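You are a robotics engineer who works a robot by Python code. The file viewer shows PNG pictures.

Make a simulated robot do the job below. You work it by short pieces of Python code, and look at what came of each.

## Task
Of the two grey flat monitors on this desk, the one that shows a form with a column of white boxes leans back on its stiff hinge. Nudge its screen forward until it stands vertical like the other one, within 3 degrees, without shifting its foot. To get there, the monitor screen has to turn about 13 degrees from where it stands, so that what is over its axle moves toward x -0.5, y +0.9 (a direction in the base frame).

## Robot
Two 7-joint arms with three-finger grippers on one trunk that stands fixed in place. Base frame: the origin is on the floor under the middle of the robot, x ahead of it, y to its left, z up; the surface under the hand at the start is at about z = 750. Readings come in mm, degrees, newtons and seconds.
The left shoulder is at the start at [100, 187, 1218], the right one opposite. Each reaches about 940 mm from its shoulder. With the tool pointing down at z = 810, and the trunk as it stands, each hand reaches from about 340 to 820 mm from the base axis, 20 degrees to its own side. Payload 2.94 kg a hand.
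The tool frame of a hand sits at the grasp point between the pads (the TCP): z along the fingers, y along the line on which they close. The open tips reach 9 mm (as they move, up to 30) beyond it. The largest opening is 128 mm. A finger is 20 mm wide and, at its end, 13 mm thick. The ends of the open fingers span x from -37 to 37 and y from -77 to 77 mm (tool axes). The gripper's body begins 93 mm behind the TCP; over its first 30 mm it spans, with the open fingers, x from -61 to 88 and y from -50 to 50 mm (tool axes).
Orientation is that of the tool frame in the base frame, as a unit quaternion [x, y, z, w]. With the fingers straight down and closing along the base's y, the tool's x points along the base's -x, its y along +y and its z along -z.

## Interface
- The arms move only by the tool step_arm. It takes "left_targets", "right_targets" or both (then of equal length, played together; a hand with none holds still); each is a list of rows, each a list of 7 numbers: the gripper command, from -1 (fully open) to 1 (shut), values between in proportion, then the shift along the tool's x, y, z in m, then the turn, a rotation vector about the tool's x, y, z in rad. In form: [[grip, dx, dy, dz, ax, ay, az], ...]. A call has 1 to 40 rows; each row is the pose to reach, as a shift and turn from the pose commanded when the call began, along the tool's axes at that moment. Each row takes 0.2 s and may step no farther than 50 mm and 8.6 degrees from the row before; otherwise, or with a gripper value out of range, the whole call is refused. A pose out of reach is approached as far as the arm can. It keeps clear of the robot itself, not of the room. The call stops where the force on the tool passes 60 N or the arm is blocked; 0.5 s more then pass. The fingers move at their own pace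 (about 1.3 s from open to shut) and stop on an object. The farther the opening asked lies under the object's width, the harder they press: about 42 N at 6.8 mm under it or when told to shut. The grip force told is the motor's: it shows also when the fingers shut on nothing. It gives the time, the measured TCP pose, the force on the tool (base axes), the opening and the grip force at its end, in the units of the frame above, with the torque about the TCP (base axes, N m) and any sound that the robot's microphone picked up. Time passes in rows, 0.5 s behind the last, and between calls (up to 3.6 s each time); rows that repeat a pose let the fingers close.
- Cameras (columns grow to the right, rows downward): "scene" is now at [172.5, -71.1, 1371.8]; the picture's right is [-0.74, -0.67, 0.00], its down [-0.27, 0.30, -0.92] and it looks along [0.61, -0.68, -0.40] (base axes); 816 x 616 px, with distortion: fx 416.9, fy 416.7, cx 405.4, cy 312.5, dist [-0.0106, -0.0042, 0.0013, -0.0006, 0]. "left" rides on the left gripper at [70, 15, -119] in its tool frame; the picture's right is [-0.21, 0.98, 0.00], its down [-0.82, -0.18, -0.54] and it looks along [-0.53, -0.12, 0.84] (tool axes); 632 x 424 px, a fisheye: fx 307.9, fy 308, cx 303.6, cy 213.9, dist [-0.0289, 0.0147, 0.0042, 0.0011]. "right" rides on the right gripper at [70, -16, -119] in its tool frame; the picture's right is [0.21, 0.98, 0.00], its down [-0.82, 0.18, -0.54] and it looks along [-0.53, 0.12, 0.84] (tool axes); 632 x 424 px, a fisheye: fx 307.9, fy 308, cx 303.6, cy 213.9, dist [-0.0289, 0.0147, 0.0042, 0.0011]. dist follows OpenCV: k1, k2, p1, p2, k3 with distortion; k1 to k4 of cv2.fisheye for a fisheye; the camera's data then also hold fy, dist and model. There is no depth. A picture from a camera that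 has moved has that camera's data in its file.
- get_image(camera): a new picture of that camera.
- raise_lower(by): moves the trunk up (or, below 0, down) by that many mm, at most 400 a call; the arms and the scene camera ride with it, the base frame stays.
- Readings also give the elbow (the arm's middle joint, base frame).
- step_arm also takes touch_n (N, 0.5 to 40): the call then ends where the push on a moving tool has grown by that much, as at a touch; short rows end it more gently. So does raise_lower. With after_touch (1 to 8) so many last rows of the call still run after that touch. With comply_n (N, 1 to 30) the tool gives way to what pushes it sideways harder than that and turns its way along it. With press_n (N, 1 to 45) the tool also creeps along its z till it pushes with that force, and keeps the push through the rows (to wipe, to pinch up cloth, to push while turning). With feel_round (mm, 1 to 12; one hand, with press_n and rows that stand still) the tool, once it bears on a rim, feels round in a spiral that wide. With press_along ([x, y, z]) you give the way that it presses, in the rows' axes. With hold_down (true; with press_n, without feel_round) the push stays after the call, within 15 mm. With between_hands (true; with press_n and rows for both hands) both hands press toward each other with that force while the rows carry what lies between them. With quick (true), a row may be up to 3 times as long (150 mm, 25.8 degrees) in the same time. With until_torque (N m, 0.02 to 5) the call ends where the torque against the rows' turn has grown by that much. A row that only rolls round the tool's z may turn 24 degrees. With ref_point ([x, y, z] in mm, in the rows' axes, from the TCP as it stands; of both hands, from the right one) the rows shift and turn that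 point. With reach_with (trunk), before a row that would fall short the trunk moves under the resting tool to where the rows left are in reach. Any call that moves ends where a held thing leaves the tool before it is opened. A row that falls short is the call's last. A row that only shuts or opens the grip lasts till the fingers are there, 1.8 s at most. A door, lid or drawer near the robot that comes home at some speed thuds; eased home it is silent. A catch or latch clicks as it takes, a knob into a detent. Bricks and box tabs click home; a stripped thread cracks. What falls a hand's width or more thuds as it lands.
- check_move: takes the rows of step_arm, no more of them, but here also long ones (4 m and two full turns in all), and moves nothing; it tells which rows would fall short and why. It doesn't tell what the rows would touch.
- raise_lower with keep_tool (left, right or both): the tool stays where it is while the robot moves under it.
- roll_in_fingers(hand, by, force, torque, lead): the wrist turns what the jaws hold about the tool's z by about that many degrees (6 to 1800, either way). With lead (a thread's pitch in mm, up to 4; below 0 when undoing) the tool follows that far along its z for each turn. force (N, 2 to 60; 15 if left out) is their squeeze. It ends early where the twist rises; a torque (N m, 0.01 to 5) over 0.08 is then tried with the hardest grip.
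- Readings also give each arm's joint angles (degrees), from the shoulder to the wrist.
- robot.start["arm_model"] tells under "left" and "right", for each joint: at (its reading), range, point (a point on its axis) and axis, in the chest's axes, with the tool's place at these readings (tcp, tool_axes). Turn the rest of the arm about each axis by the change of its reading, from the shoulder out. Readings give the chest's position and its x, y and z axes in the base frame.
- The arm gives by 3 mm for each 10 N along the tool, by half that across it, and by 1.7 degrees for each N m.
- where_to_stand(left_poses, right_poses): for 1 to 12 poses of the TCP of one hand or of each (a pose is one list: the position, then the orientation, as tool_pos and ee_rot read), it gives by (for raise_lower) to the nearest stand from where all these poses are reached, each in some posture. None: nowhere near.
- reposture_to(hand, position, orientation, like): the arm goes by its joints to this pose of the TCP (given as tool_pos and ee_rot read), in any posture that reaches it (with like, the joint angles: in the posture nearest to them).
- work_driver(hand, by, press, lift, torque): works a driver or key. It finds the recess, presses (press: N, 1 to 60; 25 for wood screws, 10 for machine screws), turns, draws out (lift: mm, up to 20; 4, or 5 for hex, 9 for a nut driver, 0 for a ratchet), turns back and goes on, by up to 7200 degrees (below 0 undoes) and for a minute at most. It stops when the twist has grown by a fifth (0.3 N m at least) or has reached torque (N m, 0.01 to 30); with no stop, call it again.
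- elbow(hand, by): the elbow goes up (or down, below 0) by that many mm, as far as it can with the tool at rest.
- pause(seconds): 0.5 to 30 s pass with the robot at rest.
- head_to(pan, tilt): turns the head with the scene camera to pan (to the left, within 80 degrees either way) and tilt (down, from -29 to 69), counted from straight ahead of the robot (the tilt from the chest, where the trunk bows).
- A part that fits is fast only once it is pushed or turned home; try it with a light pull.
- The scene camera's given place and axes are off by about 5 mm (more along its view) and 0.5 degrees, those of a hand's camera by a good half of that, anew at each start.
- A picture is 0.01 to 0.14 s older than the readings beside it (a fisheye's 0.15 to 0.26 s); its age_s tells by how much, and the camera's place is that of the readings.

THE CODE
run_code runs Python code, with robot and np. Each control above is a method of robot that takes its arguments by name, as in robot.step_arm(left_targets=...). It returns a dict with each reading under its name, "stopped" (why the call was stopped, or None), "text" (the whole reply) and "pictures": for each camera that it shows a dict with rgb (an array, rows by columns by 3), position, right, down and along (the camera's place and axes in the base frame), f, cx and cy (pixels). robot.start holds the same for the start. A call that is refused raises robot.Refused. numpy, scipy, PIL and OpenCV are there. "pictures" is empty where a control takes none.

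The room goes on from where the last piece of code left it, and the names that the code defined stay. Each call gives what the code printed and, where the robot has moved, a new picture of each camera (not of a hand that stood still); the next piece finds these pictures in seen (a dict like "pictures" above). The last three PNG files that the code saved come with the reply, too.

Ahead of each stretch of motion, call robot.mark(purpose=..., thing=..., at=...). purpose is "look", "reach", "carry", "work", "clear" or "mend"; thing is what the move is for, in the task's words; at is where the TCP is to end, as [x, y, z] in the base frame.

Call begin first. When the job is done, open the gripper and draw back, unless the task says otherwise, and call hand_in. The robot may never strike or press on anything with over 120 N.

Request:
begin()

```text
The code runs in /workdir/runs/start0.
time_s: 0.0
left_tool_pos: [336.4, -39.0, 1359.8]
left_ee_rot: [0.0, 1.0, -0.001, 0.0]
left_ft_force: [-0.6, -0.3, -0.1]
left_ft_torque: [0.02, 0.03, 0.0]
left_grip_width: 127.8
left_grasp_force: 0.1
left_joint angles: [149.7, 47.0, -52.2, 99.4, 134.1, -115.2, 104.2]
left_elbow: [384.9, 251.7, 1435.7]
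right_tool_pos: [426.2, -487.4, 1338.3]
right_ee_rot: [0.0, 1.0, 0.0, 0.0]
right_ft_force: [0.1, -0.1, -0.4]
right_ft_torque: [0.02, 0.0, -0.02]
right_grip_width: 127.9
right_grasp_force: 0.2
right_joint angles: [42.3, 130.9, 4.2, 75.7, 125.7, -114.4, 2.5]
right_elbow: [126.3, -476.4, 1422.8]
trunk travel left (down, up): [-408.0, 139.0]
chest position: [54.6, 0.2, 1199.5]
chest axes: [[0.8806, 0.0, -0.4739], [0.0, 1.0, 0.0], [0.4739, 0.0, 0.8806]]
head pan, tilt: [-48.0, 23.5]
at 0 s; pictures: scene, right, left
```

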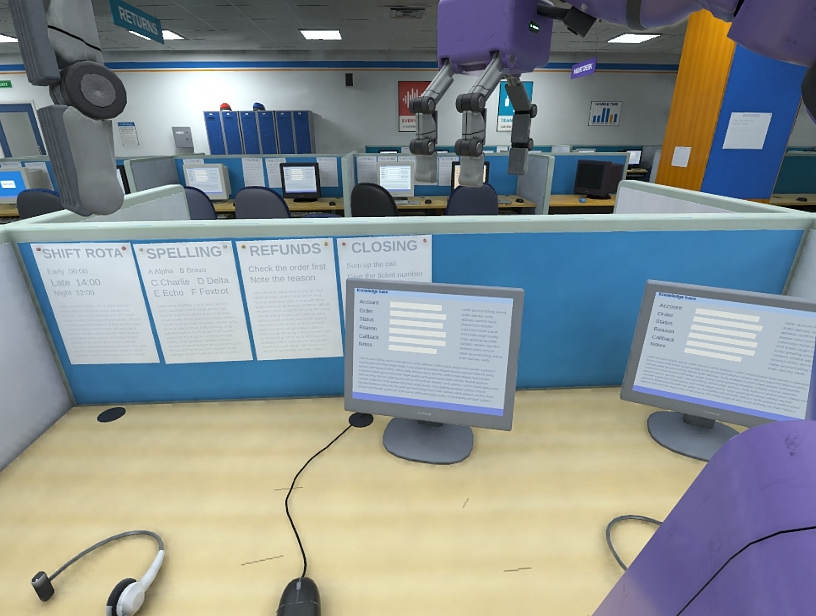

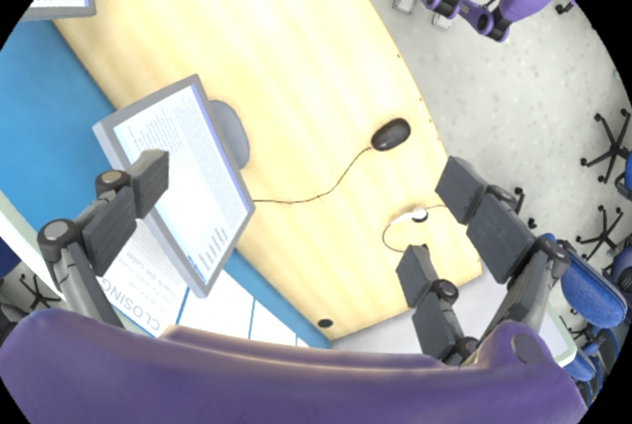

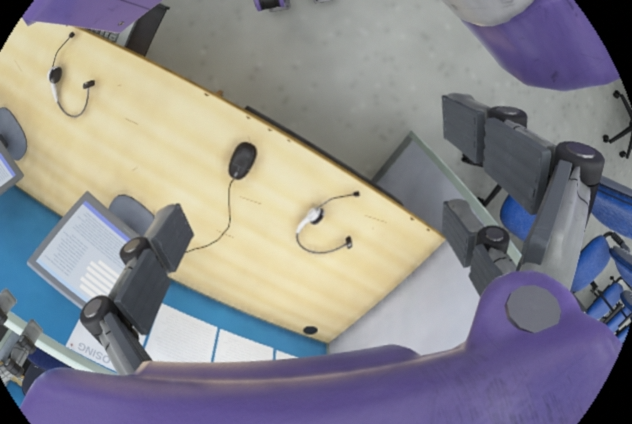

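```python
from PIL import Image
import cv2
S=robot.start
print(S.keys())
for k,p in S['pictures'].items():
    print(k,{a:b for a,b in p.items() if a!='rgb'})
    Image.fromarray(p['rgb']).save(f's0_{k}.png')
im=Image.fromarray(S['pictures']['scene']['rgb'])
im.crop((320,250,816,490)).resize((1488,720),Image.LANCZOS).save('crop.png')
print(S['arm_model'])
```

```text
dict_keys(['stopped', 'text', 'time_s', 'left_tool_pos', 'left_ee_rot', 'left_ft_force', 'left_ft_torque', 'left_grip_width', 'left_grasp_force', 'left_joint angles', 'left_elbow', 'right_tool_pos', 'right_ee_rot', 'right_ft_force', 'right_ft_torque', 'right_grip_width', 'right_grasp_force', 'right_joint angles', 'right_elbow', 'trunk travel left (down, up)', 'chest position', 'chest axes', 'head pan, tilt', 'pictures', 'arm_model'])
scene {'position': array([ 172.5,  -71.1, 1371.8]), 'right': array([-0.7426, -0.6698,  0.    ]), 'down': array([-0.267 ,  0.296 , -0.9171]), 'along': array([ 0.6142, -0.681 , -0.3986]), 'f': 416.9, 'cx': 405.4, 'cy': 312.5, 'fy': 416.7, 'dist': array([-0.0106, -0.0042,  0.0013, -0.0006,  0.    ]), 'model': 'radial', 'age_s': 0.091}
right {'position': array([ 353.7, -504.5, 1457.4]), 'right': array([-2.145e-01,  9.768e-01,  8.000e-04]), 'down': array([0.8207, 0.1799, 0.5422]), 'along': array([ 0.5294,  0.117 , -0.8403]), 'f': 307.9, 'cx': 303.6, 'cy': 213.9, 'fy': 308.0, 'dist': array([-0.0289,  0.0147,  0.0042,  0.0011]), 'model': 'fisheye', 'age_s': 0.225}
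left {'position': array([ 265.5,  -23.7, 1479.3]), 'right': array([ 2.144e-01,  9.767e-01, -5.000e-04]), 'down': array([ 0.8214, -0.18  ,  0.5412]), 'along': array([ 0.5286, -0.1165, -0.8409]), 'f': 307.9, 'cx': 303.6, 'cy': 213.9, 'fy': 308.0, 'dist': array([-0.0289,  0.0147,  0.0042,  0.0011]), 'model': 'fisheye', 'age_s': 0.158}
{'left': {'at': [149.69, 46.96, -52.24, 99.36, 134.11, -115.17, 104.2], 'range': [[-66.0, 170.0], [-23.0, 147.0], [-147.0, 147.0], [2.0, 144.0], [-164.0, 164.0], [-115.0, 115.0], [-172.0, 172.0]], 'point': [[20.0, 125.6, 0.0], [30.9, 186.7, 38.4], [78.7, 214.3, 132.6], [180.0, 252.2, 365.4], [149.1, 161.4, 423.2], [58.3, -38.9, 485.0], [84.4, -39.0, 436.5]], 'axis': [[0.0, -0.9553, -0.2955], [-0.8633, -0.1491, 0.4821], [-0.4381, -0.2529, -0.8627], [0.836, -0.4675, -0.2875], [0.3974, 0.8769, -0.2703], [-0.8536, 0.2451, -0.4597], [-0.4739, 0.0012, 0.8806]], 'slides': [False, False, False, False, False, False, False], 'tcp': [171.1, -39.2, 275.4], 'tool_axes': [[-0.8806, -0.0001, -0.4739], [0.0005, 1.0, -0.0011], [0.4739, -0.0012, -0.8806]]}, 'right': {'at': [42.28, 130.9, 4.16, 75.73, 125.72, -114.37, 2.51], 'range': [[-66.0, 170.0], [-23.0, 147.0], [-147.0, 147.0], [2.0, 144.0], [-164.0, 164.0], [-115.0, 115.0], [-172.0, 172.0]], 'point': [[20.0, -125.6, 0.0], [34.5, -196.9, 5.4], [5.0, -282.9, 66.0], [-42.3, -475.8, 228.6], [9.2, -497.2, 325.6], [147.5, -488.2, 507.3], [173.6, -488.2, 458.9]], 'axis': [[0.0, -0.9553, 0.2955], [-0.7399, -0.1988, -0.6426], [-0.2706, -0.7867, 0.5549], [-0.668, 0.5684, 0.4803], [0.6052, 0.0394, 0.7951], [0.0384, -0.9991, 0.0203], [0.4746, 0.0004, -0.8802]], 'slides': [False, False, False, False, False, False, False], 'tcp': [260.5, -488.2, 297.8], 'tool_axes': [[-0.8802, 0.0003, -0.4746], [0.0001, 1.0, 0.0005], [0.4746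, 0.0004, -0.8802]]}}
at 0 s; pictures: s0_right.png, s0_left.png, crop.png
```

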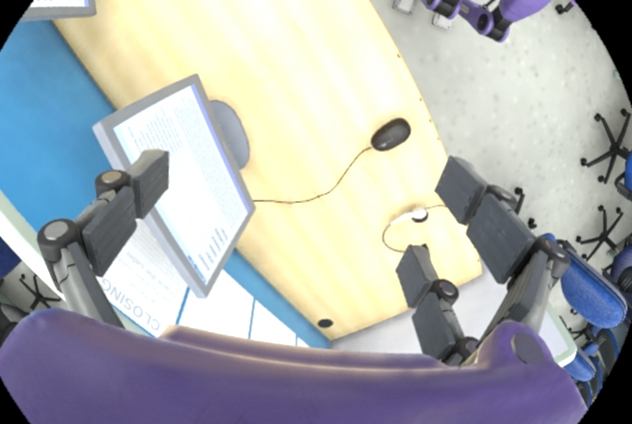

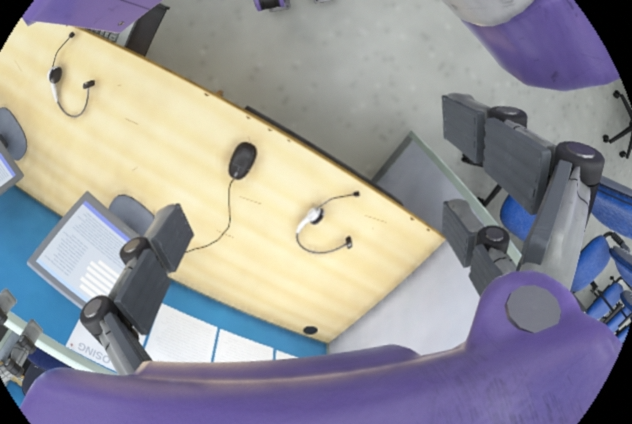

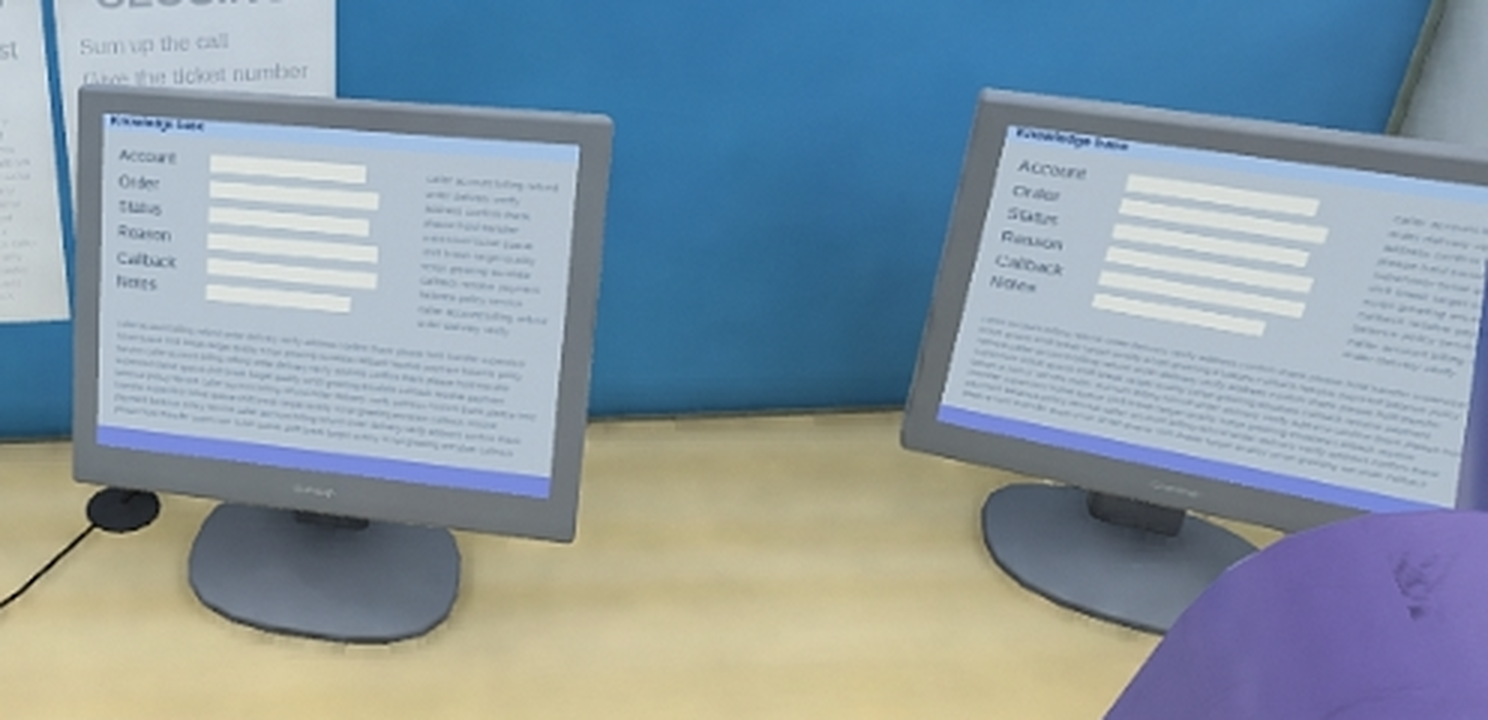

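```python
def KD(p):
    return np.array([[p['f'],0,p['cx']],[0,p.get('fy',p['f']),p['cy']],[0,0,1.]]),np.array(p['dist'],float)
def Rc(p): return np.array([p['right'],p['down'],p['along']]).T
def ray(p,uv):
    K,D=KD(p); uv=np.array(uv,float).reshape(-1,1,2)
    n=cv2.fisheye.undistortPoints(uv,K,D) if p['model']=='fisheye' else cv2.undistortPoints(uv,K,D)
    n=n.reshape(-1,2); d=np.c_[n,np.ones(len(n))]@Rc(p).T
    return d/np.linalg.norm(d,axis=1,keepdims=True)
def proj(p,X):
    K,D=KD(p); X=(np.array(X,float).reshape(-1,3)-p['position'])@Rc(p)
    if p['model']=='fisheye':
        r=np.hypot(X[:,0],X[:,1]); th=np.arctan2(r,X[:,2]); td=th*(1+D[0]*th**2+D[1]*th**4+D[2]*th**6+D[3]*th**8)
        return np.c_[K[0,0]*td*X[:,0]/r+K[0,2],K[1,1]*td*X[:,1]/r+K[1,2]]
    return cv2.projectPoints(X.reshape(-1,1,3),np.zeros(3),np.zeros(3),K,D)[0].reshape(-1,2)
def onz(p,uv,z):
    d=ray(p,uv); t=(z-p['position'][2])/d[:,2]; return p['position']+d*t[:,None]
def tri(obs):
    A=np.zeros((3,3));b=np.zeros(3)
    for p,uv in obs:
        d=ray(p,uv)[0];M=np.eye(3)-np.outer(d,d);A+=M;b+=M@p['position']
    X=np.linalg.solve(A,b)
    return X,[np.round(proj(p,X)[0]-uv,1) for p,uv in obs]
def zoom(p,box,s,name,grid=10,pts=None):
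    from PIL import ImageDraw
    im=Image.fromarray(p['rgb'] if isinstance(p,dict) else p).crop(box).resize(((box[2]-box[0])*s,(box[3]-box[1])*s),Image.BICUBIC)
    d=ImageDraw.Draw(im)
    if grid:
        for x in range((box[0]//grid+1)*grid,box[2],grid):
            X=(x-box[0]+.5)*s; d.line([X,0,X,8],fill='red'); 
            if x%(2*grid)==0:d.text((X-8,10),str(x),fill='red')
        for y in range((box[1]//grid+1)*grid,box[3],grid):
            Y=(y-box[1]+.5)*s; d.line([0,Y,8,Y],fill='red')
            if y%(2*grid)==0:d.text((10,Y-5),str(y),fill='red')
    if pts is not None:
        for u,v in pts:
            X=(u-box[0]+.5)*s;Y=(v-box[1]+.5)*s; d.ellipse([X-2,Y-2,X+2,Y+2],fill='red')
    im.save(name)
P0=S['pictures']
zoom(P0['right'],(70,55,290,315),4,'a.png')
zoom(P0['left'],(0,90,220,340),4,'b.png')
zoom(P0['scene'],(330,265,550,480),5,'c.png')
```

```text
at 0 s; pictures: a.png, b.png, c.png
```

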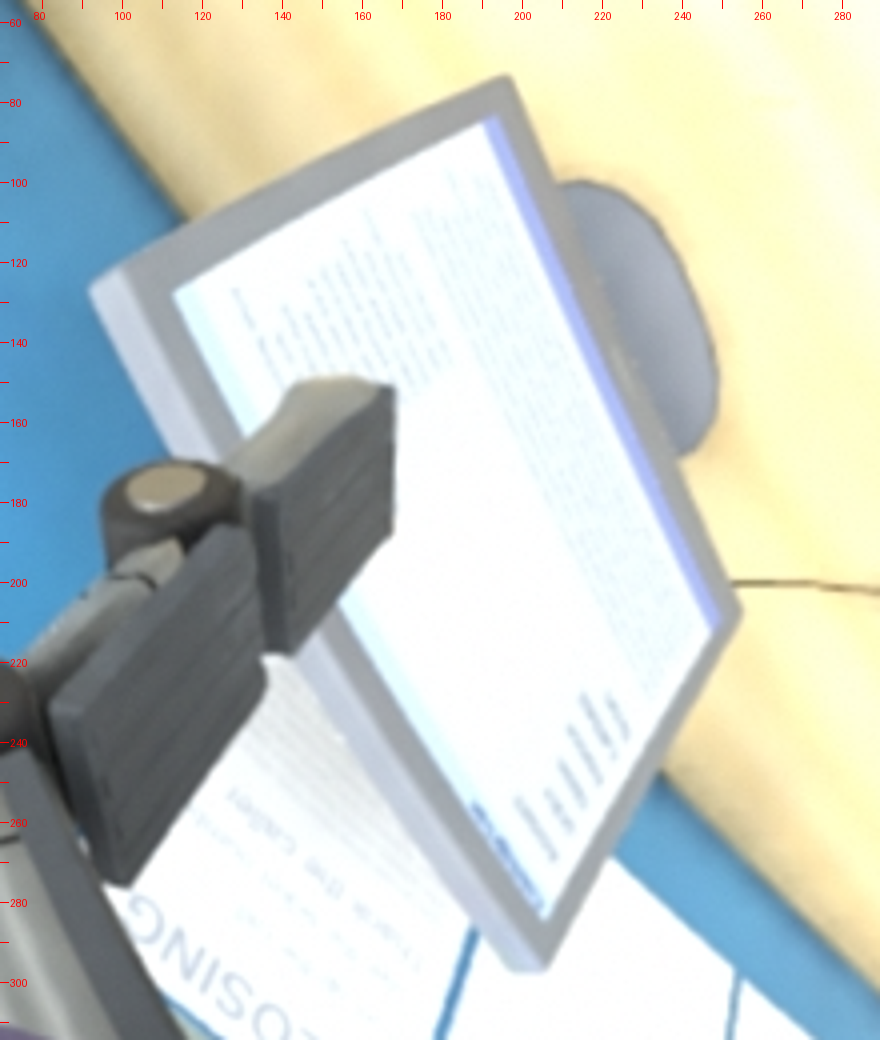

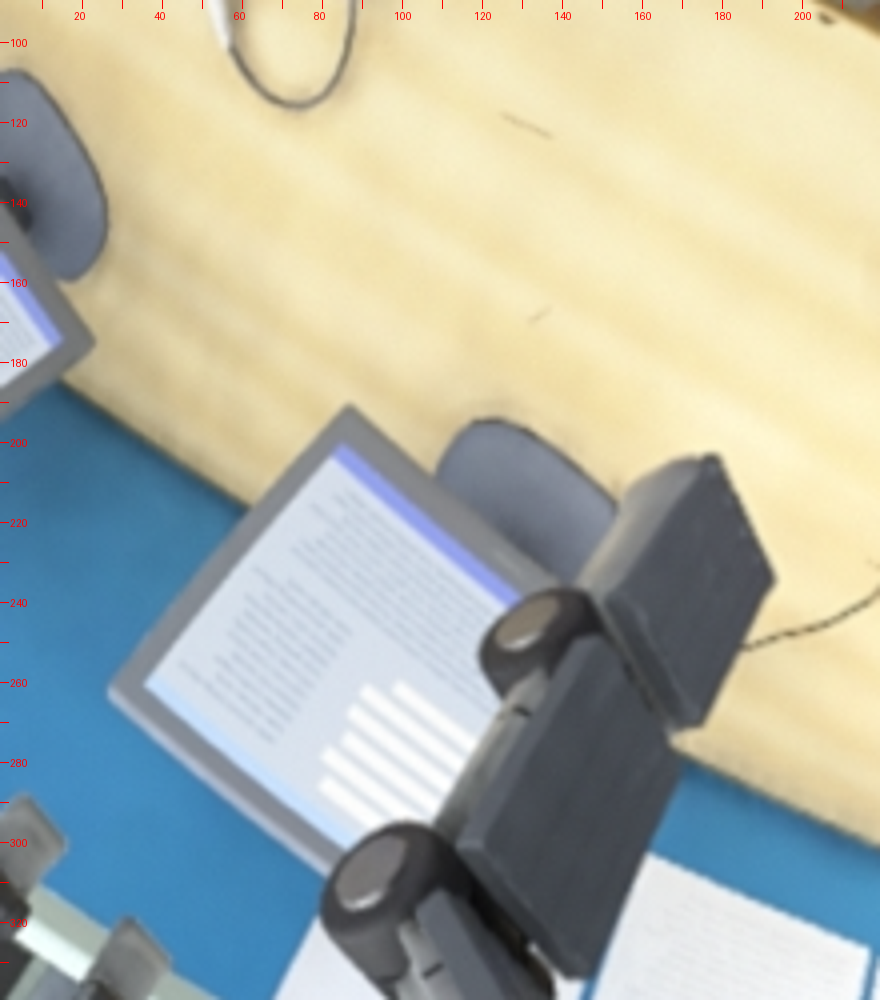

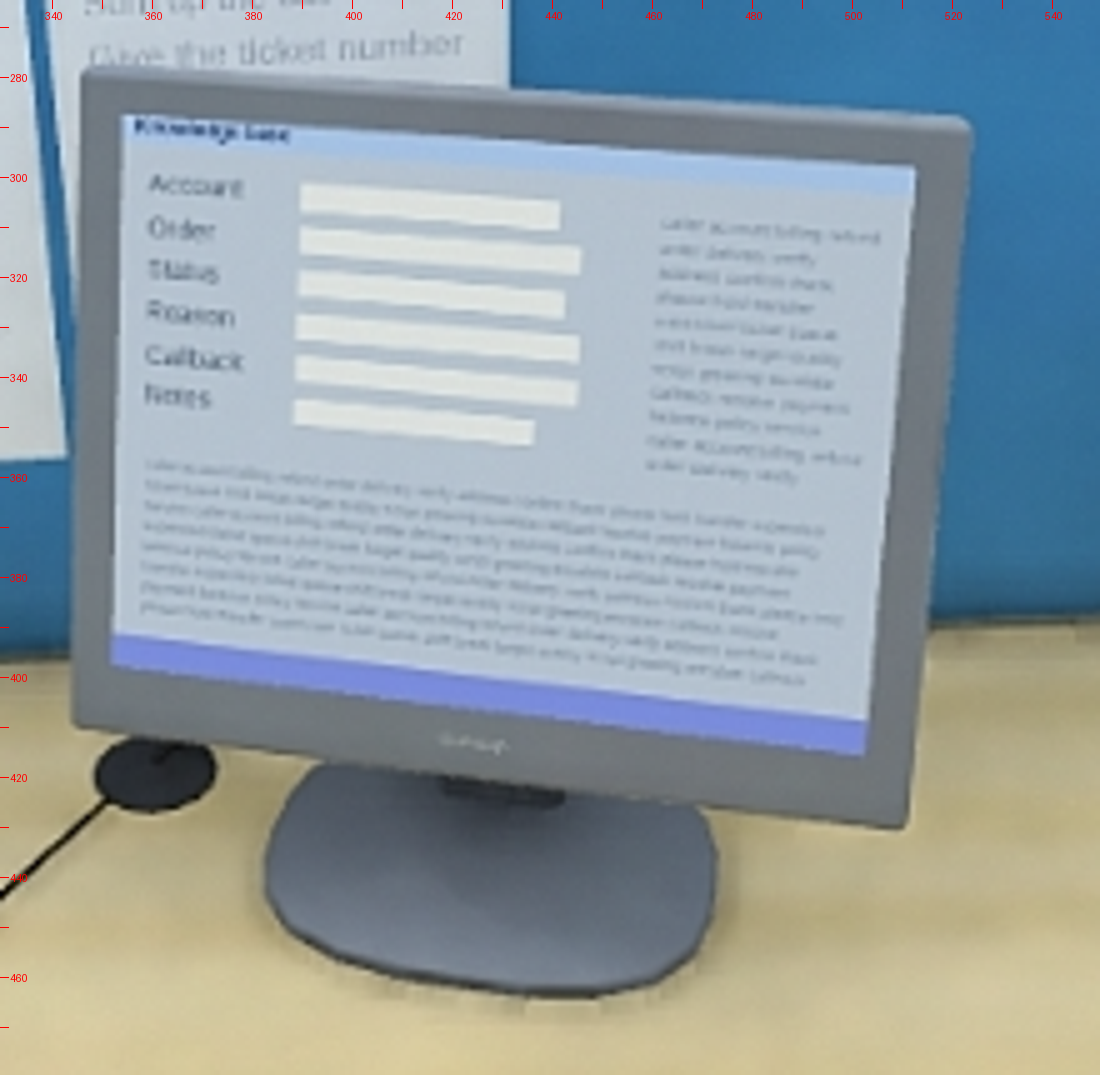

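```python
def Z(box,s,x,y): return np.array([box[0]+x/s-.5,box[1]+y/s-.5])
r=lambda x,y:(P0['right'],Z((70,55),4,x,y))
l=lambda x,y:(P0['left'],Z((0,90),4,x,y))
s=lambda x,y:(P0['scene'],Z((330,265),5,x,y))
obs={'iTL':[s(122,114),r(545,921)],'iTR':[s(916,167),r(172,294),l(144,684)],'iBR':[s(864,755),r(496,115),l(343,442)],'iBL':[s(110,664),r(724,622)],
'oTL':[s(82,80),r(546,971)],'oTR':[s(972,134),r(121,266),l(110,684)],'oBR':[s(907,829),r(508,72),l(349,402)],'oBL':[s(71,725),r(745,610)]}
X={}
for k,o in obs.items():
    X[k],e=tri(o);print(k,X[k].round(1),e)
for a in 'io':
    up=(X[a+'TL']+X[a+'TR']-X[a+'BL']-X[a+'BR'])/2; w=(X[a+'TL']+X[a+'BL']-X[a+'TR']-X[a+'BR'])/2
    print(up,np.linalg.norm(up),np.degrees(np.arccos(up[2]/np.linalg.norm(up))),w,np.linalg.norm(w),np.degrees(np.arctan2(w[1],w[0])))
print('desk back edge',onz(P0['scene'],[(75,405),(340,397),(520,389),(620,386)],750))
print('desk back edge',onz(P0['right'],[(80,58),(117,109),(235,247),(333,341)],750))
print('foot',onz(P0['scene'],[(383,437),(390,451),(410,460),(442,464),(465,458),(473,440),(469,426),(393,417)],750))
print(tri([(P0['scene'],(111,414)),(P0['right'],(325,323)),(P0['left'],(310,330))]))
zoom(P0['scene'],(600,265,816,480),5,'c.png')
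zoom(P0['right'],(0,0,130,60),8,'a.png')
zoom(P0['right'],(0,170,200,350),5,'b.png')
```

```text
iTL [ 782.9 -593.6 1080.2] [array([0.6, 0.5]), array([0.2, 0.8])]
iTR [ 504.5 -746.4 1088.7] [array([ 3. , -0.9]), array([0.7, 1.1]), array([1.4, 0.3])]
iBR [ 476.8 -700.3  860.8] [array([ 2.5, -0.7]), array([0.3, 1. ]), array([ 1., -0.])]
iBL [ 751.  -543.6  854.2] [array([0.5, 0.3]), array([0.1, 0.5])]
oTL [ 804.6 -590.9 1090.9] [array([0.3, 0.3]), array([0.1, 0.4])]
oTR [ 490.9 -760.3 1102.1] [array([ 2.9, -1.2]), array([0.5, 1.2]), array([ 1.5, -0. ])]
oBR [ 458.8 -706.7  830.5] [array([ 2.1, -0.7]), array([0.3, 0.9]), array([ 0.9, -0.1])]
oBL [ 764.  -533.1  820.8] [array([1.4, 0.8]), array([0.4, 1.4])]
[ 29.76939682 -48.0518671  226.92116346] 233.8555394738331 13.987707147157888 [276.32385793 154.78562664  -7.58547143] 316.8138318476125 29.25581322261722
[ 36.36727967 -55.72983135 270.85664445] 278.91166159414183 13.803471256952216 [309.45178568 171.5116602  -10.39631598] 353.9558455922778 28.99712961978522
desk back edge [[ 1355.9004516   -153.98011513   750.        ]
 [  892.22397628  -619.98575579   750.        ]
 [  568.12998372  -960.46132062   750.        ]
 [  375.72791509 -1152.40636956   750.        ]]
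desk back edge [[  447.85789838 -1087.02164772   750.        ]
 [  584.30497384  -954.66711566   750.        ]
 [  959.27146783  -582.23123555   750.        ]
 [ 1377.99831748  -155.66277475   750.        ]]
foot [[ 703.4780607  -585.72691842  750.        ]
 [ 661.22971892 -564.30874288  750.        ]
 [ 612.20294061 -572.90471576  750.        ]
 [ 556.22865285 -608.09766381  750.        ]
 [ 531.10579562 -653.61143563  750.        ]
 [ 549.57956492 -711.09250213  750.        ]
 [ 583.00291881 -744.90072477  750.        ]
 [ 735.73963002 -651.72589818  750.        ]]
(array([1283.86145143, -214.89125976,  733.01222928]), [array([ 2.3, -2.5]), array([-0. ,  0.1]), array([ 1.5, -1.2])])
at 0 s; pictures: c.png, a.png, b.png
```

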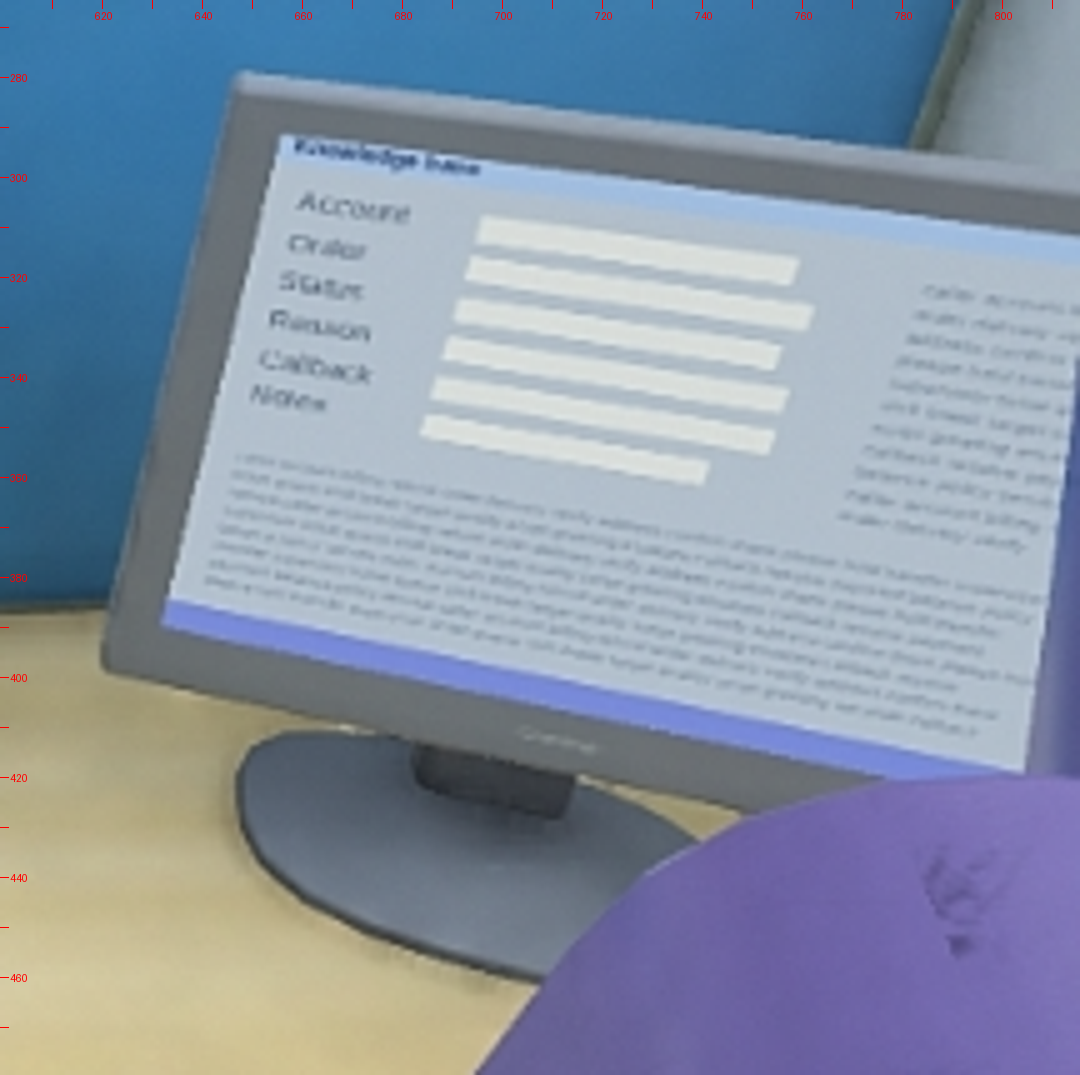

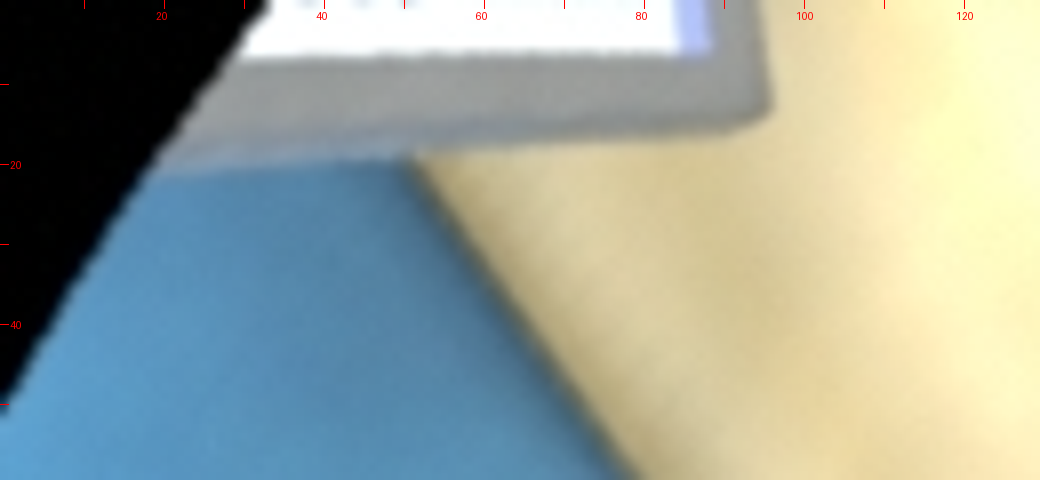

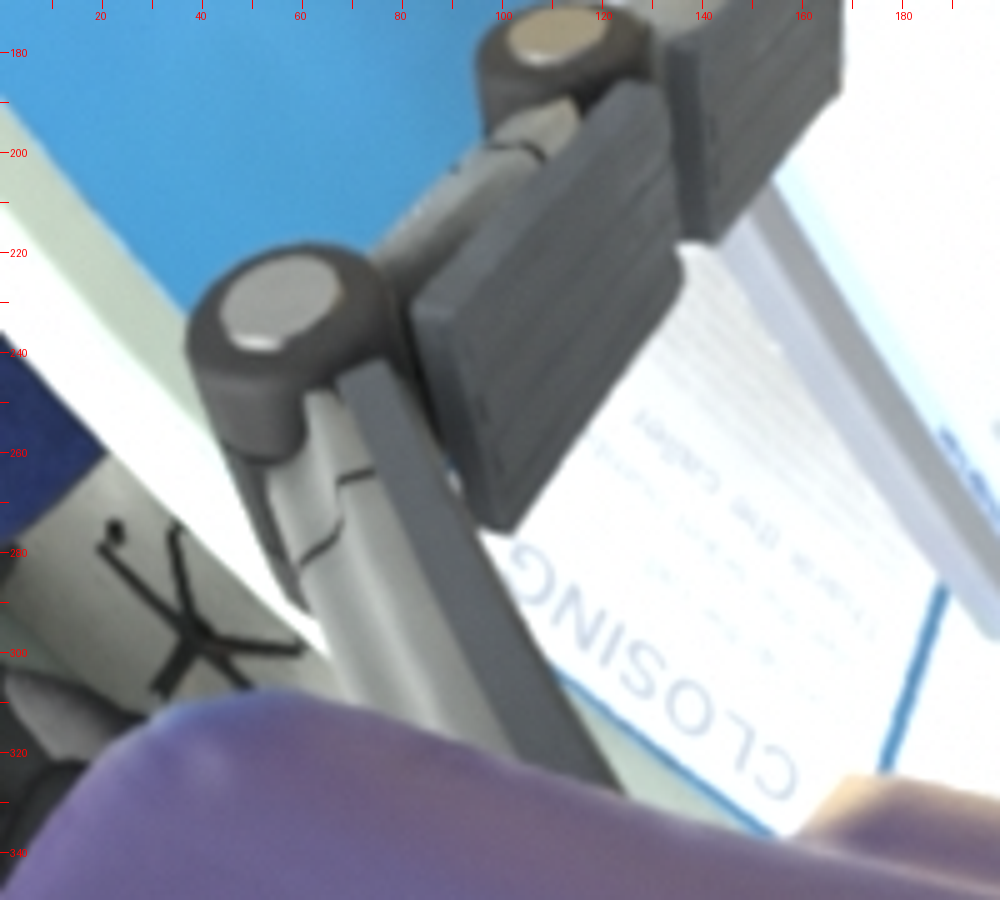

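```python
from scipy.optimize import least_squares
from scipy.spatial.transform import Rotation as Rot, Slerp
def adj(p,o):
    q=dict(p);R=Rc(p);R2=R@Rot.from_rotvec(np.radians(o[:3])).as_matrix()
    q['right'],q['down'],q['along']=R2.T;q['position']=p['position']+R@o[3:6];return q
def frame(yaw,tilt):
    y,t=np.radians([yaw,tilt]);w=np.array([np.cos(y),np.sin(y),0]);n=np.array([-np.sin(y),np.cos(y),0]);z=np.array([0,0,1.])
    return w,z*np.cos(t)-n*np.sin(t),n*np.cos(t)+z*np.sin(t)
def corners(c,yaw,tilt,W,H):
    w,u,n=frame(yaw,tilt)
    return {'iTL':c+w*W/2+u*H/2,'iTR':c-w*W/2+u*H/2,'iBR':c-w*W/2-u*H/2,'iBL':c+w*W/2-u*H/2}
s2=lambda x,y:(P0['scene'],Z((600,265),5,x,y))
obs2={'iTL':[s2(280,134)],'iBL':[s2(161,625),(P0['right'],Z((0,0),8,712,55)),l(64,341)]}
# shared texture points (mon 1, mon 2) in the scene camera
tex=[(s(301,183),s2(481,214)),(s(560,201),s2(801,257)),(s(581,247),s2(817,305)),(s(577,408),s2(770,456)),(s(534,446),s2(703,487)),(s(293,424),s2(418,437))]
ties=[[('scene',(111,414)),('right',(325,323)),('left',(310,330))]]
name={id(v):k for k,v in P0.items()}
def res(x):
    C={k:adj(P0[k],x[i*6:i*6+6]) for i,k in enumerate(['scene','right','left'])}
    out=list(x[:18]/np.array([.4,.4,.4,3,3,5]+[.25,.25,.25,2,2,3]*2))
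    c1=corners(x[18:21],*x[21:25]);c2=corners(x[25:28],x[28],x[29],x[23],x[24])
    for cc,oo in((c1,obs),(c2,obs2)):
        for k in cc:
            for p,uv in oo.get(k,[]): out+=list((proj(C[name[id(p)]],cc[k])[0]-uv)/.35)
    f1=frame(x[21],x[22]);f2=frame(x[28],x[29])
    for i,(a,b) in enumerate(tex):
        t=x[30+2*i:32+2*i]
        out+=list((proj(C['scene'],x[18:21]+f1[0]*t[0]+f1[1]*t[1])[0]-a[1])/.35)
        out+=list((proj(C['scene'],x[25:28]+f2[0]*t[0]+f2[1]*t[1])[0]-b[1])/.35)
    for i,t in enumerate(ties):
        for k,uv in t: out+=list((proj(C[k],x[42+3*i:45+3*i])[0]-uv)/.8)
    return np.array(out)
x0=np.r_[np.zeros(18),629,-646,971,29,13.5,316,234,230,-900,970,29,0,np.zeros(12),1284,-215,745]
F=least_squares(res,x0);x=F.x;sd=np.sqrt(np.diag(np.linalg.inv(F.jac.T@F.jac)))
np.set_printoptions(suppress=True,precision=2,linewidth=150)
print(F.cost,x[:18].reshape(3,6),x[18:25],sd[18:25],x[25:30],sd[25:30],x[42:],sep='\n')
OFF={k:x[i*6:i*6+6].copy() for i,k in enumerate(['scene','right','left'])}
C={k:adj(P0[k],OFF[k]) for k in P0}
c1=x[18:21].copy();w,u,nf=frame(x[21],x[22])
def onplane(p,uv,P,N):
    d=ray(p,uv);t=((P-p['position'])@N)/(d@N);return p['position']+d*t[:,None]
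loc=lambda X:(X-c1)@np.array([w,u,nf]).T
for k in ['oTL','oTR','oBR','oBL']:
    print(k,[loc(onplane(C[name[id(p)]],uv,c1,nf))[0] for p,uv in obs[k]])
top=c1+u*135
print('back edge',loc(onplane(C['right'],[r(88,291)[1],r(170,455)[1],r(300,676)[1],r(400,822)[1],r(510,970)[1]],top,u)))
be=onz(C['right'],[(80,58),(117,109),(235,247),(333,341)],750);print(be,onz(C['scene'],[(75,405),(340,397),(520,389),(620,386)],750))
dd=be[-1]-be[0];dd/=np.linalg.norm(dd);pn=np.array([-dd[1],dd[0],0])
print('partition top',onplane(C['scene'],[(430,222),(430,216),(600,220)],be[1],pn),onplane(C['right'],[(0,210),(40,255)],be[1],pn),'gap',(top-be[1])@pn,top)
```

```text
5.160861878738
[[ 0.27  0.21  0.37  3.09  0.06 -0.79]
 [-0.07 -0.02  0.08  0.26  0.69  0.56]
 [ 0.07  0.09 -0.07  0.5   0.2   0.81]]
[ 623.99 -645.28  976.45   30.02   13.79  310.26  232.21]
[3.6  3.7  4.55 0.23 0.35 2.8  2.2 ]
[  167.18 -1032.96   965.55    16.8      0.3 ]
[3.06 7.77 5.42 0.63 0.79]
[1279.92 -216.81  738.76]
oTL [array([172.38, 128.85,  -0.  ]), array([170.02, 132.79,   0.  ])]
oTR [array([-174.04,  130.21,   -0.  ]), array([-173.66,  131.26,    0.  ]), array([-173.28,  131.59,   -0.  ])]
oBR [array([-173.78, -144.91,   -0.  ]), array([-174.08, -140.06,    0.  ]), array([-172.44, -144.61,   -0.  ])]
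oBL [array([ 171.5 , -145.16,   -0.  ]), array([ 165.38, -141.67,   -0.  ])]
back edge [[-172.49  135.    -19.73]
 [-103.75  135.    -21.51]
 [  -2.34  135.    -21.97]
 [  74.89  135.    -20.36]
 [ 167.83  135.    -19.31]]
[[  448.59 -1085.81   750.  ]
 [  585.21  -953.87   750.  ]
 [  961.14  -582.1    750.  ]
 [ 1381.82  -155.41   750.  ]] [[ 1371.94  -164.03   750.  ]
 [  896.18  -630.74   750.  ]
 [  566.09  -969.31   750.  ]
 [  371.16 -1159.08   750.  ]]
partition top [[  743.15  -796.4   1193.41]
 [  743.32  -796.24  1206.53]
 [  469.96 -1068.77  1192.91]] [[ 611.16 -928.   1197.7 ]
 [ 681.94 -857.43 1197.91]] gap 160.0730243140788 [ 640.08 -673.13 1107.56]
at 0 s; pictures: none, as the robot has not moved
```

```python
c2=x[25:28].copy()
F1=np.array(frame(x[21],0));F2=np.array(frame(x[28],0))
f1=[s(264,865),s(275,912),s(320,952),s(400,980),s(480,993),s(560,998),s(640,985),s(700,935),s(719,870),s(700,810)]
f2=[s2(235,795),s2(250,848),s2(300,895),s2(380,937),s2(460,966),s2(535,985)]
for zz in (740,750):
    print(zz)
    print((onz(C['scene'],[a[1] for a in f1],zz)-c1)@F1.T)
    print((onz(C['scene'],[a[1] for a in f2],zz)-c2)@F2.T)
    print('right cam foot',(onz(C['right'],[r(580,179)[1],r(650,210)[1],r(695,290)[1],r(720,380)[1],r(700,447)[1]],zz+5)-c1)@F1.T)
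    print('neck',(onz(C['scene'],[s(445,797)[1],s(558,809)[1]],zz+22)-c1)@F1.T,(onz(C['scene'],[s2(435,797)[1],s2(560,820)[1]],zz+22)-c2)@F2.T)
W,_,N=frame(30,0);ZZ=np.array([0,0,1.])
def toolR(a):
    a=np.radians(a);return np.array([-W,N*np.cos(a)-ZZ*np.sin(a),-N*np.sin(a)-ZZ*np.cos(a)]).T
print(np.linalg.det(toolR(10)))
E0=c1+u*133-nf*21;print('rear top edge',E0)
def rows_for(p0,R0,poses,g):
    gs=np.broadcast_to(g,len(poses))
    return [[float(gg)]+list(map(float,R0.T@(p-p0)/1000))+list(map(float,Rot.from_matrix(R0.T@R).as_rotvec())) for (p,R),gg in zip(poses,gs)]
p0=np.array(S['right_tool_pos']);R0=Rot.from_quat(S['right_ee_rot']).as_matrix()
for a in (0,5,10,15,20,25):
    R=toolR(a);p=E0+R[:,1]*(64-20)+R[:,2]*10
    print(a,p,robot.check_move(right_targets=rows_for(p0,R0,[(p-R[:,2]*80,R),(p,R),(p+N*70,R)],-1))['text'])
```

```text
740
[[ 100.17 -236.45   -5.75]
 [  87.64 -236.45   23.19]
 [  62.59 -236.45   43.48]
 [  25.76 -236.45   53.07]
 [  -8.45 -236.45   53.89]
 [ -41.55 -236.45   50.17]
 [ -73.5  -236.45   36.13]
 [ -96.23 -236.45    1.03]
 [-101.92 -236.45  -42.81]
 [ -90.81 -236.45  -83.36]]
[[ 100.71 -225.55  -47.1 ]
 [  96.74 -225.55   -7.14]
 [  78.51 -225.55   19.29]
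 [  49.08 -225.55   35.32]
 [  19.95 -225.55   41.59]
 [  -7.35 -225.55   41.69]]
right cam foot [[ -96.86 -231.45   14.88]
 [ -62.93 -231.45   47.88]
 [  -6.16 -231.45   54.97]
 [  54.   -231.45   47.73]
 [  92.43 -231.45   18.11]]
neck [[  23.52 -214.45  -41.71]
 [ -28.21 -214.45  -43.38]] [[  23.16 -203.55  -49.66]
 [ -26.36 -203.55  -54.07]]
750
[[  96.9  -226.45    5.78]
 [  84.57 -226.45   34.27]
 [  59.91 -226.45   54.24]
 [  23.67 -226.45   63.67]
 [ -10.   -226.45   64.48]
 [ -42.58 -226.45   60.82]
 [ -74.03 -226.45   47.  ]
 [ -96.4  -226.45   12.45]
 [-102.   -226.45  -30.69]
 [ -91.07 -226.45  -70.6 ]]
[[ 103.55 -215.55  -31.82]
 [  99.64 -215.55    7.5 ]
 [  81.69 -215.55   33.52]
 [  52.74 -215.55   49.3 ]
 [  24.06 -215.55   55.47]
 [  -2.8  -215.55   55.56]]
right cam foot [[ -97.78 -221.45   18.28]
 [ -64.33 -221.45   50.82]
 [  -8.35 -221.45   57.81]
 [  50.96 -221.45   50.67]
 [  88.85 -221.45   21.47]]
neck [[  21.38 -204.45  -29.18]
 [ -29.5  -204.45  -30.82]] [[  27.37 -193.55  -33.79]
 [ -21.34 -193.55  -38.13]]
1.0
rear top edge [ 650.05 -690.38 1100.61]
0 [ 628.05 -652.27 1090.61] right hand would fall short: row 1, 2 (row 1: joint 2 at its end (1 is at the shoulder); short by 85.0 mm and 8.0 degrees; another posture of the arm reaches the last pose; with reach_with the robot looks for a place from which the rows are in reach)
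5 [ 628.56 -653.17 1086.81] right hand would fall short: row 1, 2 (row 1: joint 2 at its end (1 is at the shoulder); short by 49.0 mm and 4.0 degrees; another posture of the arm reaches the last pose; with reach_with the robot looks for a place from which the rows are in reach)
10 [ 629.25 -654.35 1083.12] every row is in reach
15 [ 630.09 -655.81 1079.56] every row is in reach
20 [ 631.08 -657.53 1076.16] every row is in reach
25 [ 632.22 -659.5  1072.95] every row is in reach
at 0 s; pictures: scene
```

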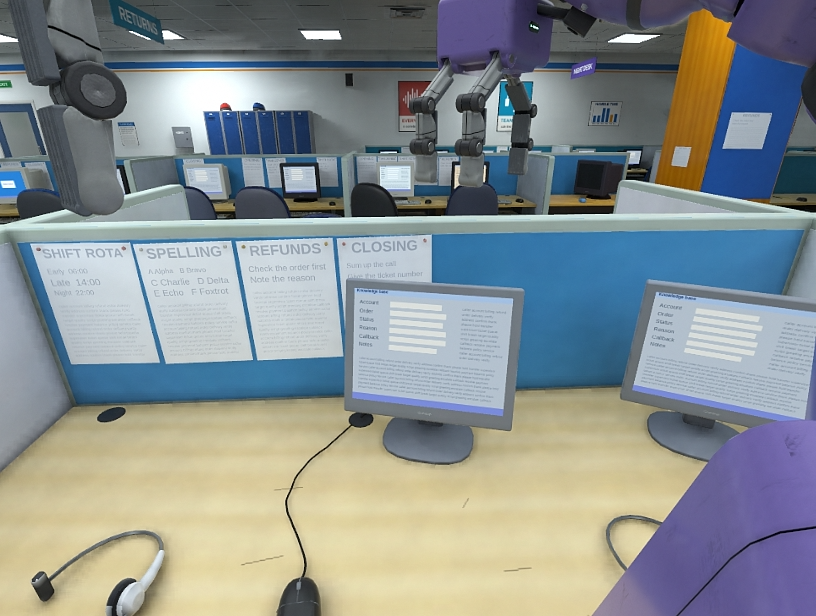

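```python
Rw=toolR(15)
p_pre=E0+Rw[:,1]*(64-14)+Rw[:,2]*8
p_hov=p_pre-Rw[:,2]*55
n=14;ts=np.arange(1,n+1)/n;ss=ts*ts*(3-2*ts)
sl=Slerp([0,1],Rot.from_matrix([R0,Rw]))
poses=[(p0+(p_hov-p0)*a+ZZ*25*np.sin(np.pi*a),sl(a).as_matrix()) for a in ss]
rows=rows_for(p0,R0,poses,-1)
ck=robot.check_move(right_targets=rows)['text'];print(ck)
if 'every row' in ck:
    robot.mark(purpose='reach',thing='top edge of the leaning monitor screen',at=p_hov.tolist())
    R1=robot.step_arm(right_targets=rows);print(R1['text'],p_hov)
```

```text
every row is in reach
time_s: 3.3
left_tool_pos: [336.4, -38.9, 1359.9]
left_ee_rot: [0.0, 1.0, -0.001, 0.0]
left_ft_force: [0.5, 0.1, 0.3]
left_ft_torque: [-0.01, -0.01, 0.01]
left_grip_width: 127.8
left_grasp_force: 0.0
left_joint angles: [149.7, 47.0, -52.2, 99.4, 134.1, -115.1, 104.2]
left_elbow: [384.9, 251.7, 1435.7]
right_tool_pos: [619.5, -637.3, 1131.6]
right_ee_rot: [-0.257, 0.958, -0.124, 0.035]
right_ft_force: [-1.1, 0.8, -0.3]
right_ft_torque: [0.01, 0.0, 0.01]
right_grip_width: 127.9
right_grasp_force: 0.0
right_joint angles: [-27.0, 137.8, 24.6, 44.5, 131.4, -74.8, -50.1]
right_elbow: [281.3, -444.1, 1358.4]
right joints allow a turn about the tool's z of: [230.0, -120.0]
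trunk travel left (down, up): [-408.0, 139.0]
chest position: [54.7, 0.2, 1199.7]
chest axes: [[0.8807, 0.0, -0.4736], [0.0, 1.0, 0.0], [0.4736, 0.0, 0.8807]]
head pan, tilt: [-48.0, 23.5] [ 619.82 -638.02 1133.07]
at 3 s; pictures: scene, right
```

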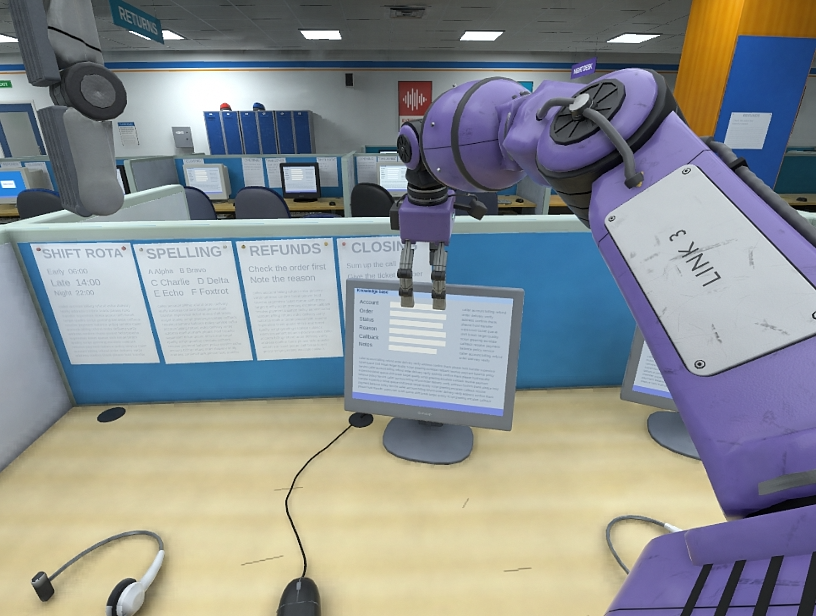

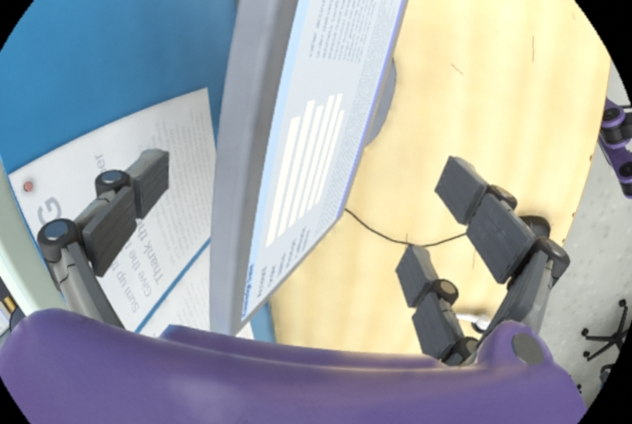

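```python
P1={k:dict(v) for k,v in seen.items()}
Cr=adj(P1['right'],OFF['right'])
pts=[c1+w*a+u*b+nf*c for a in np.linspace(-170,170,18) for b,c in((133,0),(133,-21),(116,0),(-116,0),(-144,0))]
pts+= [c1+w*x[30+2*i]+u*x[31+2*i] for i in range(6)]
zoom(P1['right'],(180,0,430,350),3,'a.png',pts=proj(Cr,pts))
zoom(P1['right'],(200,170,370,345),6,'b.png')
zoom(P1['right'],(200,0,420,175),5,'c.png')
```

```text
at 3 s; pictures: a.png, b.png, c.png
```

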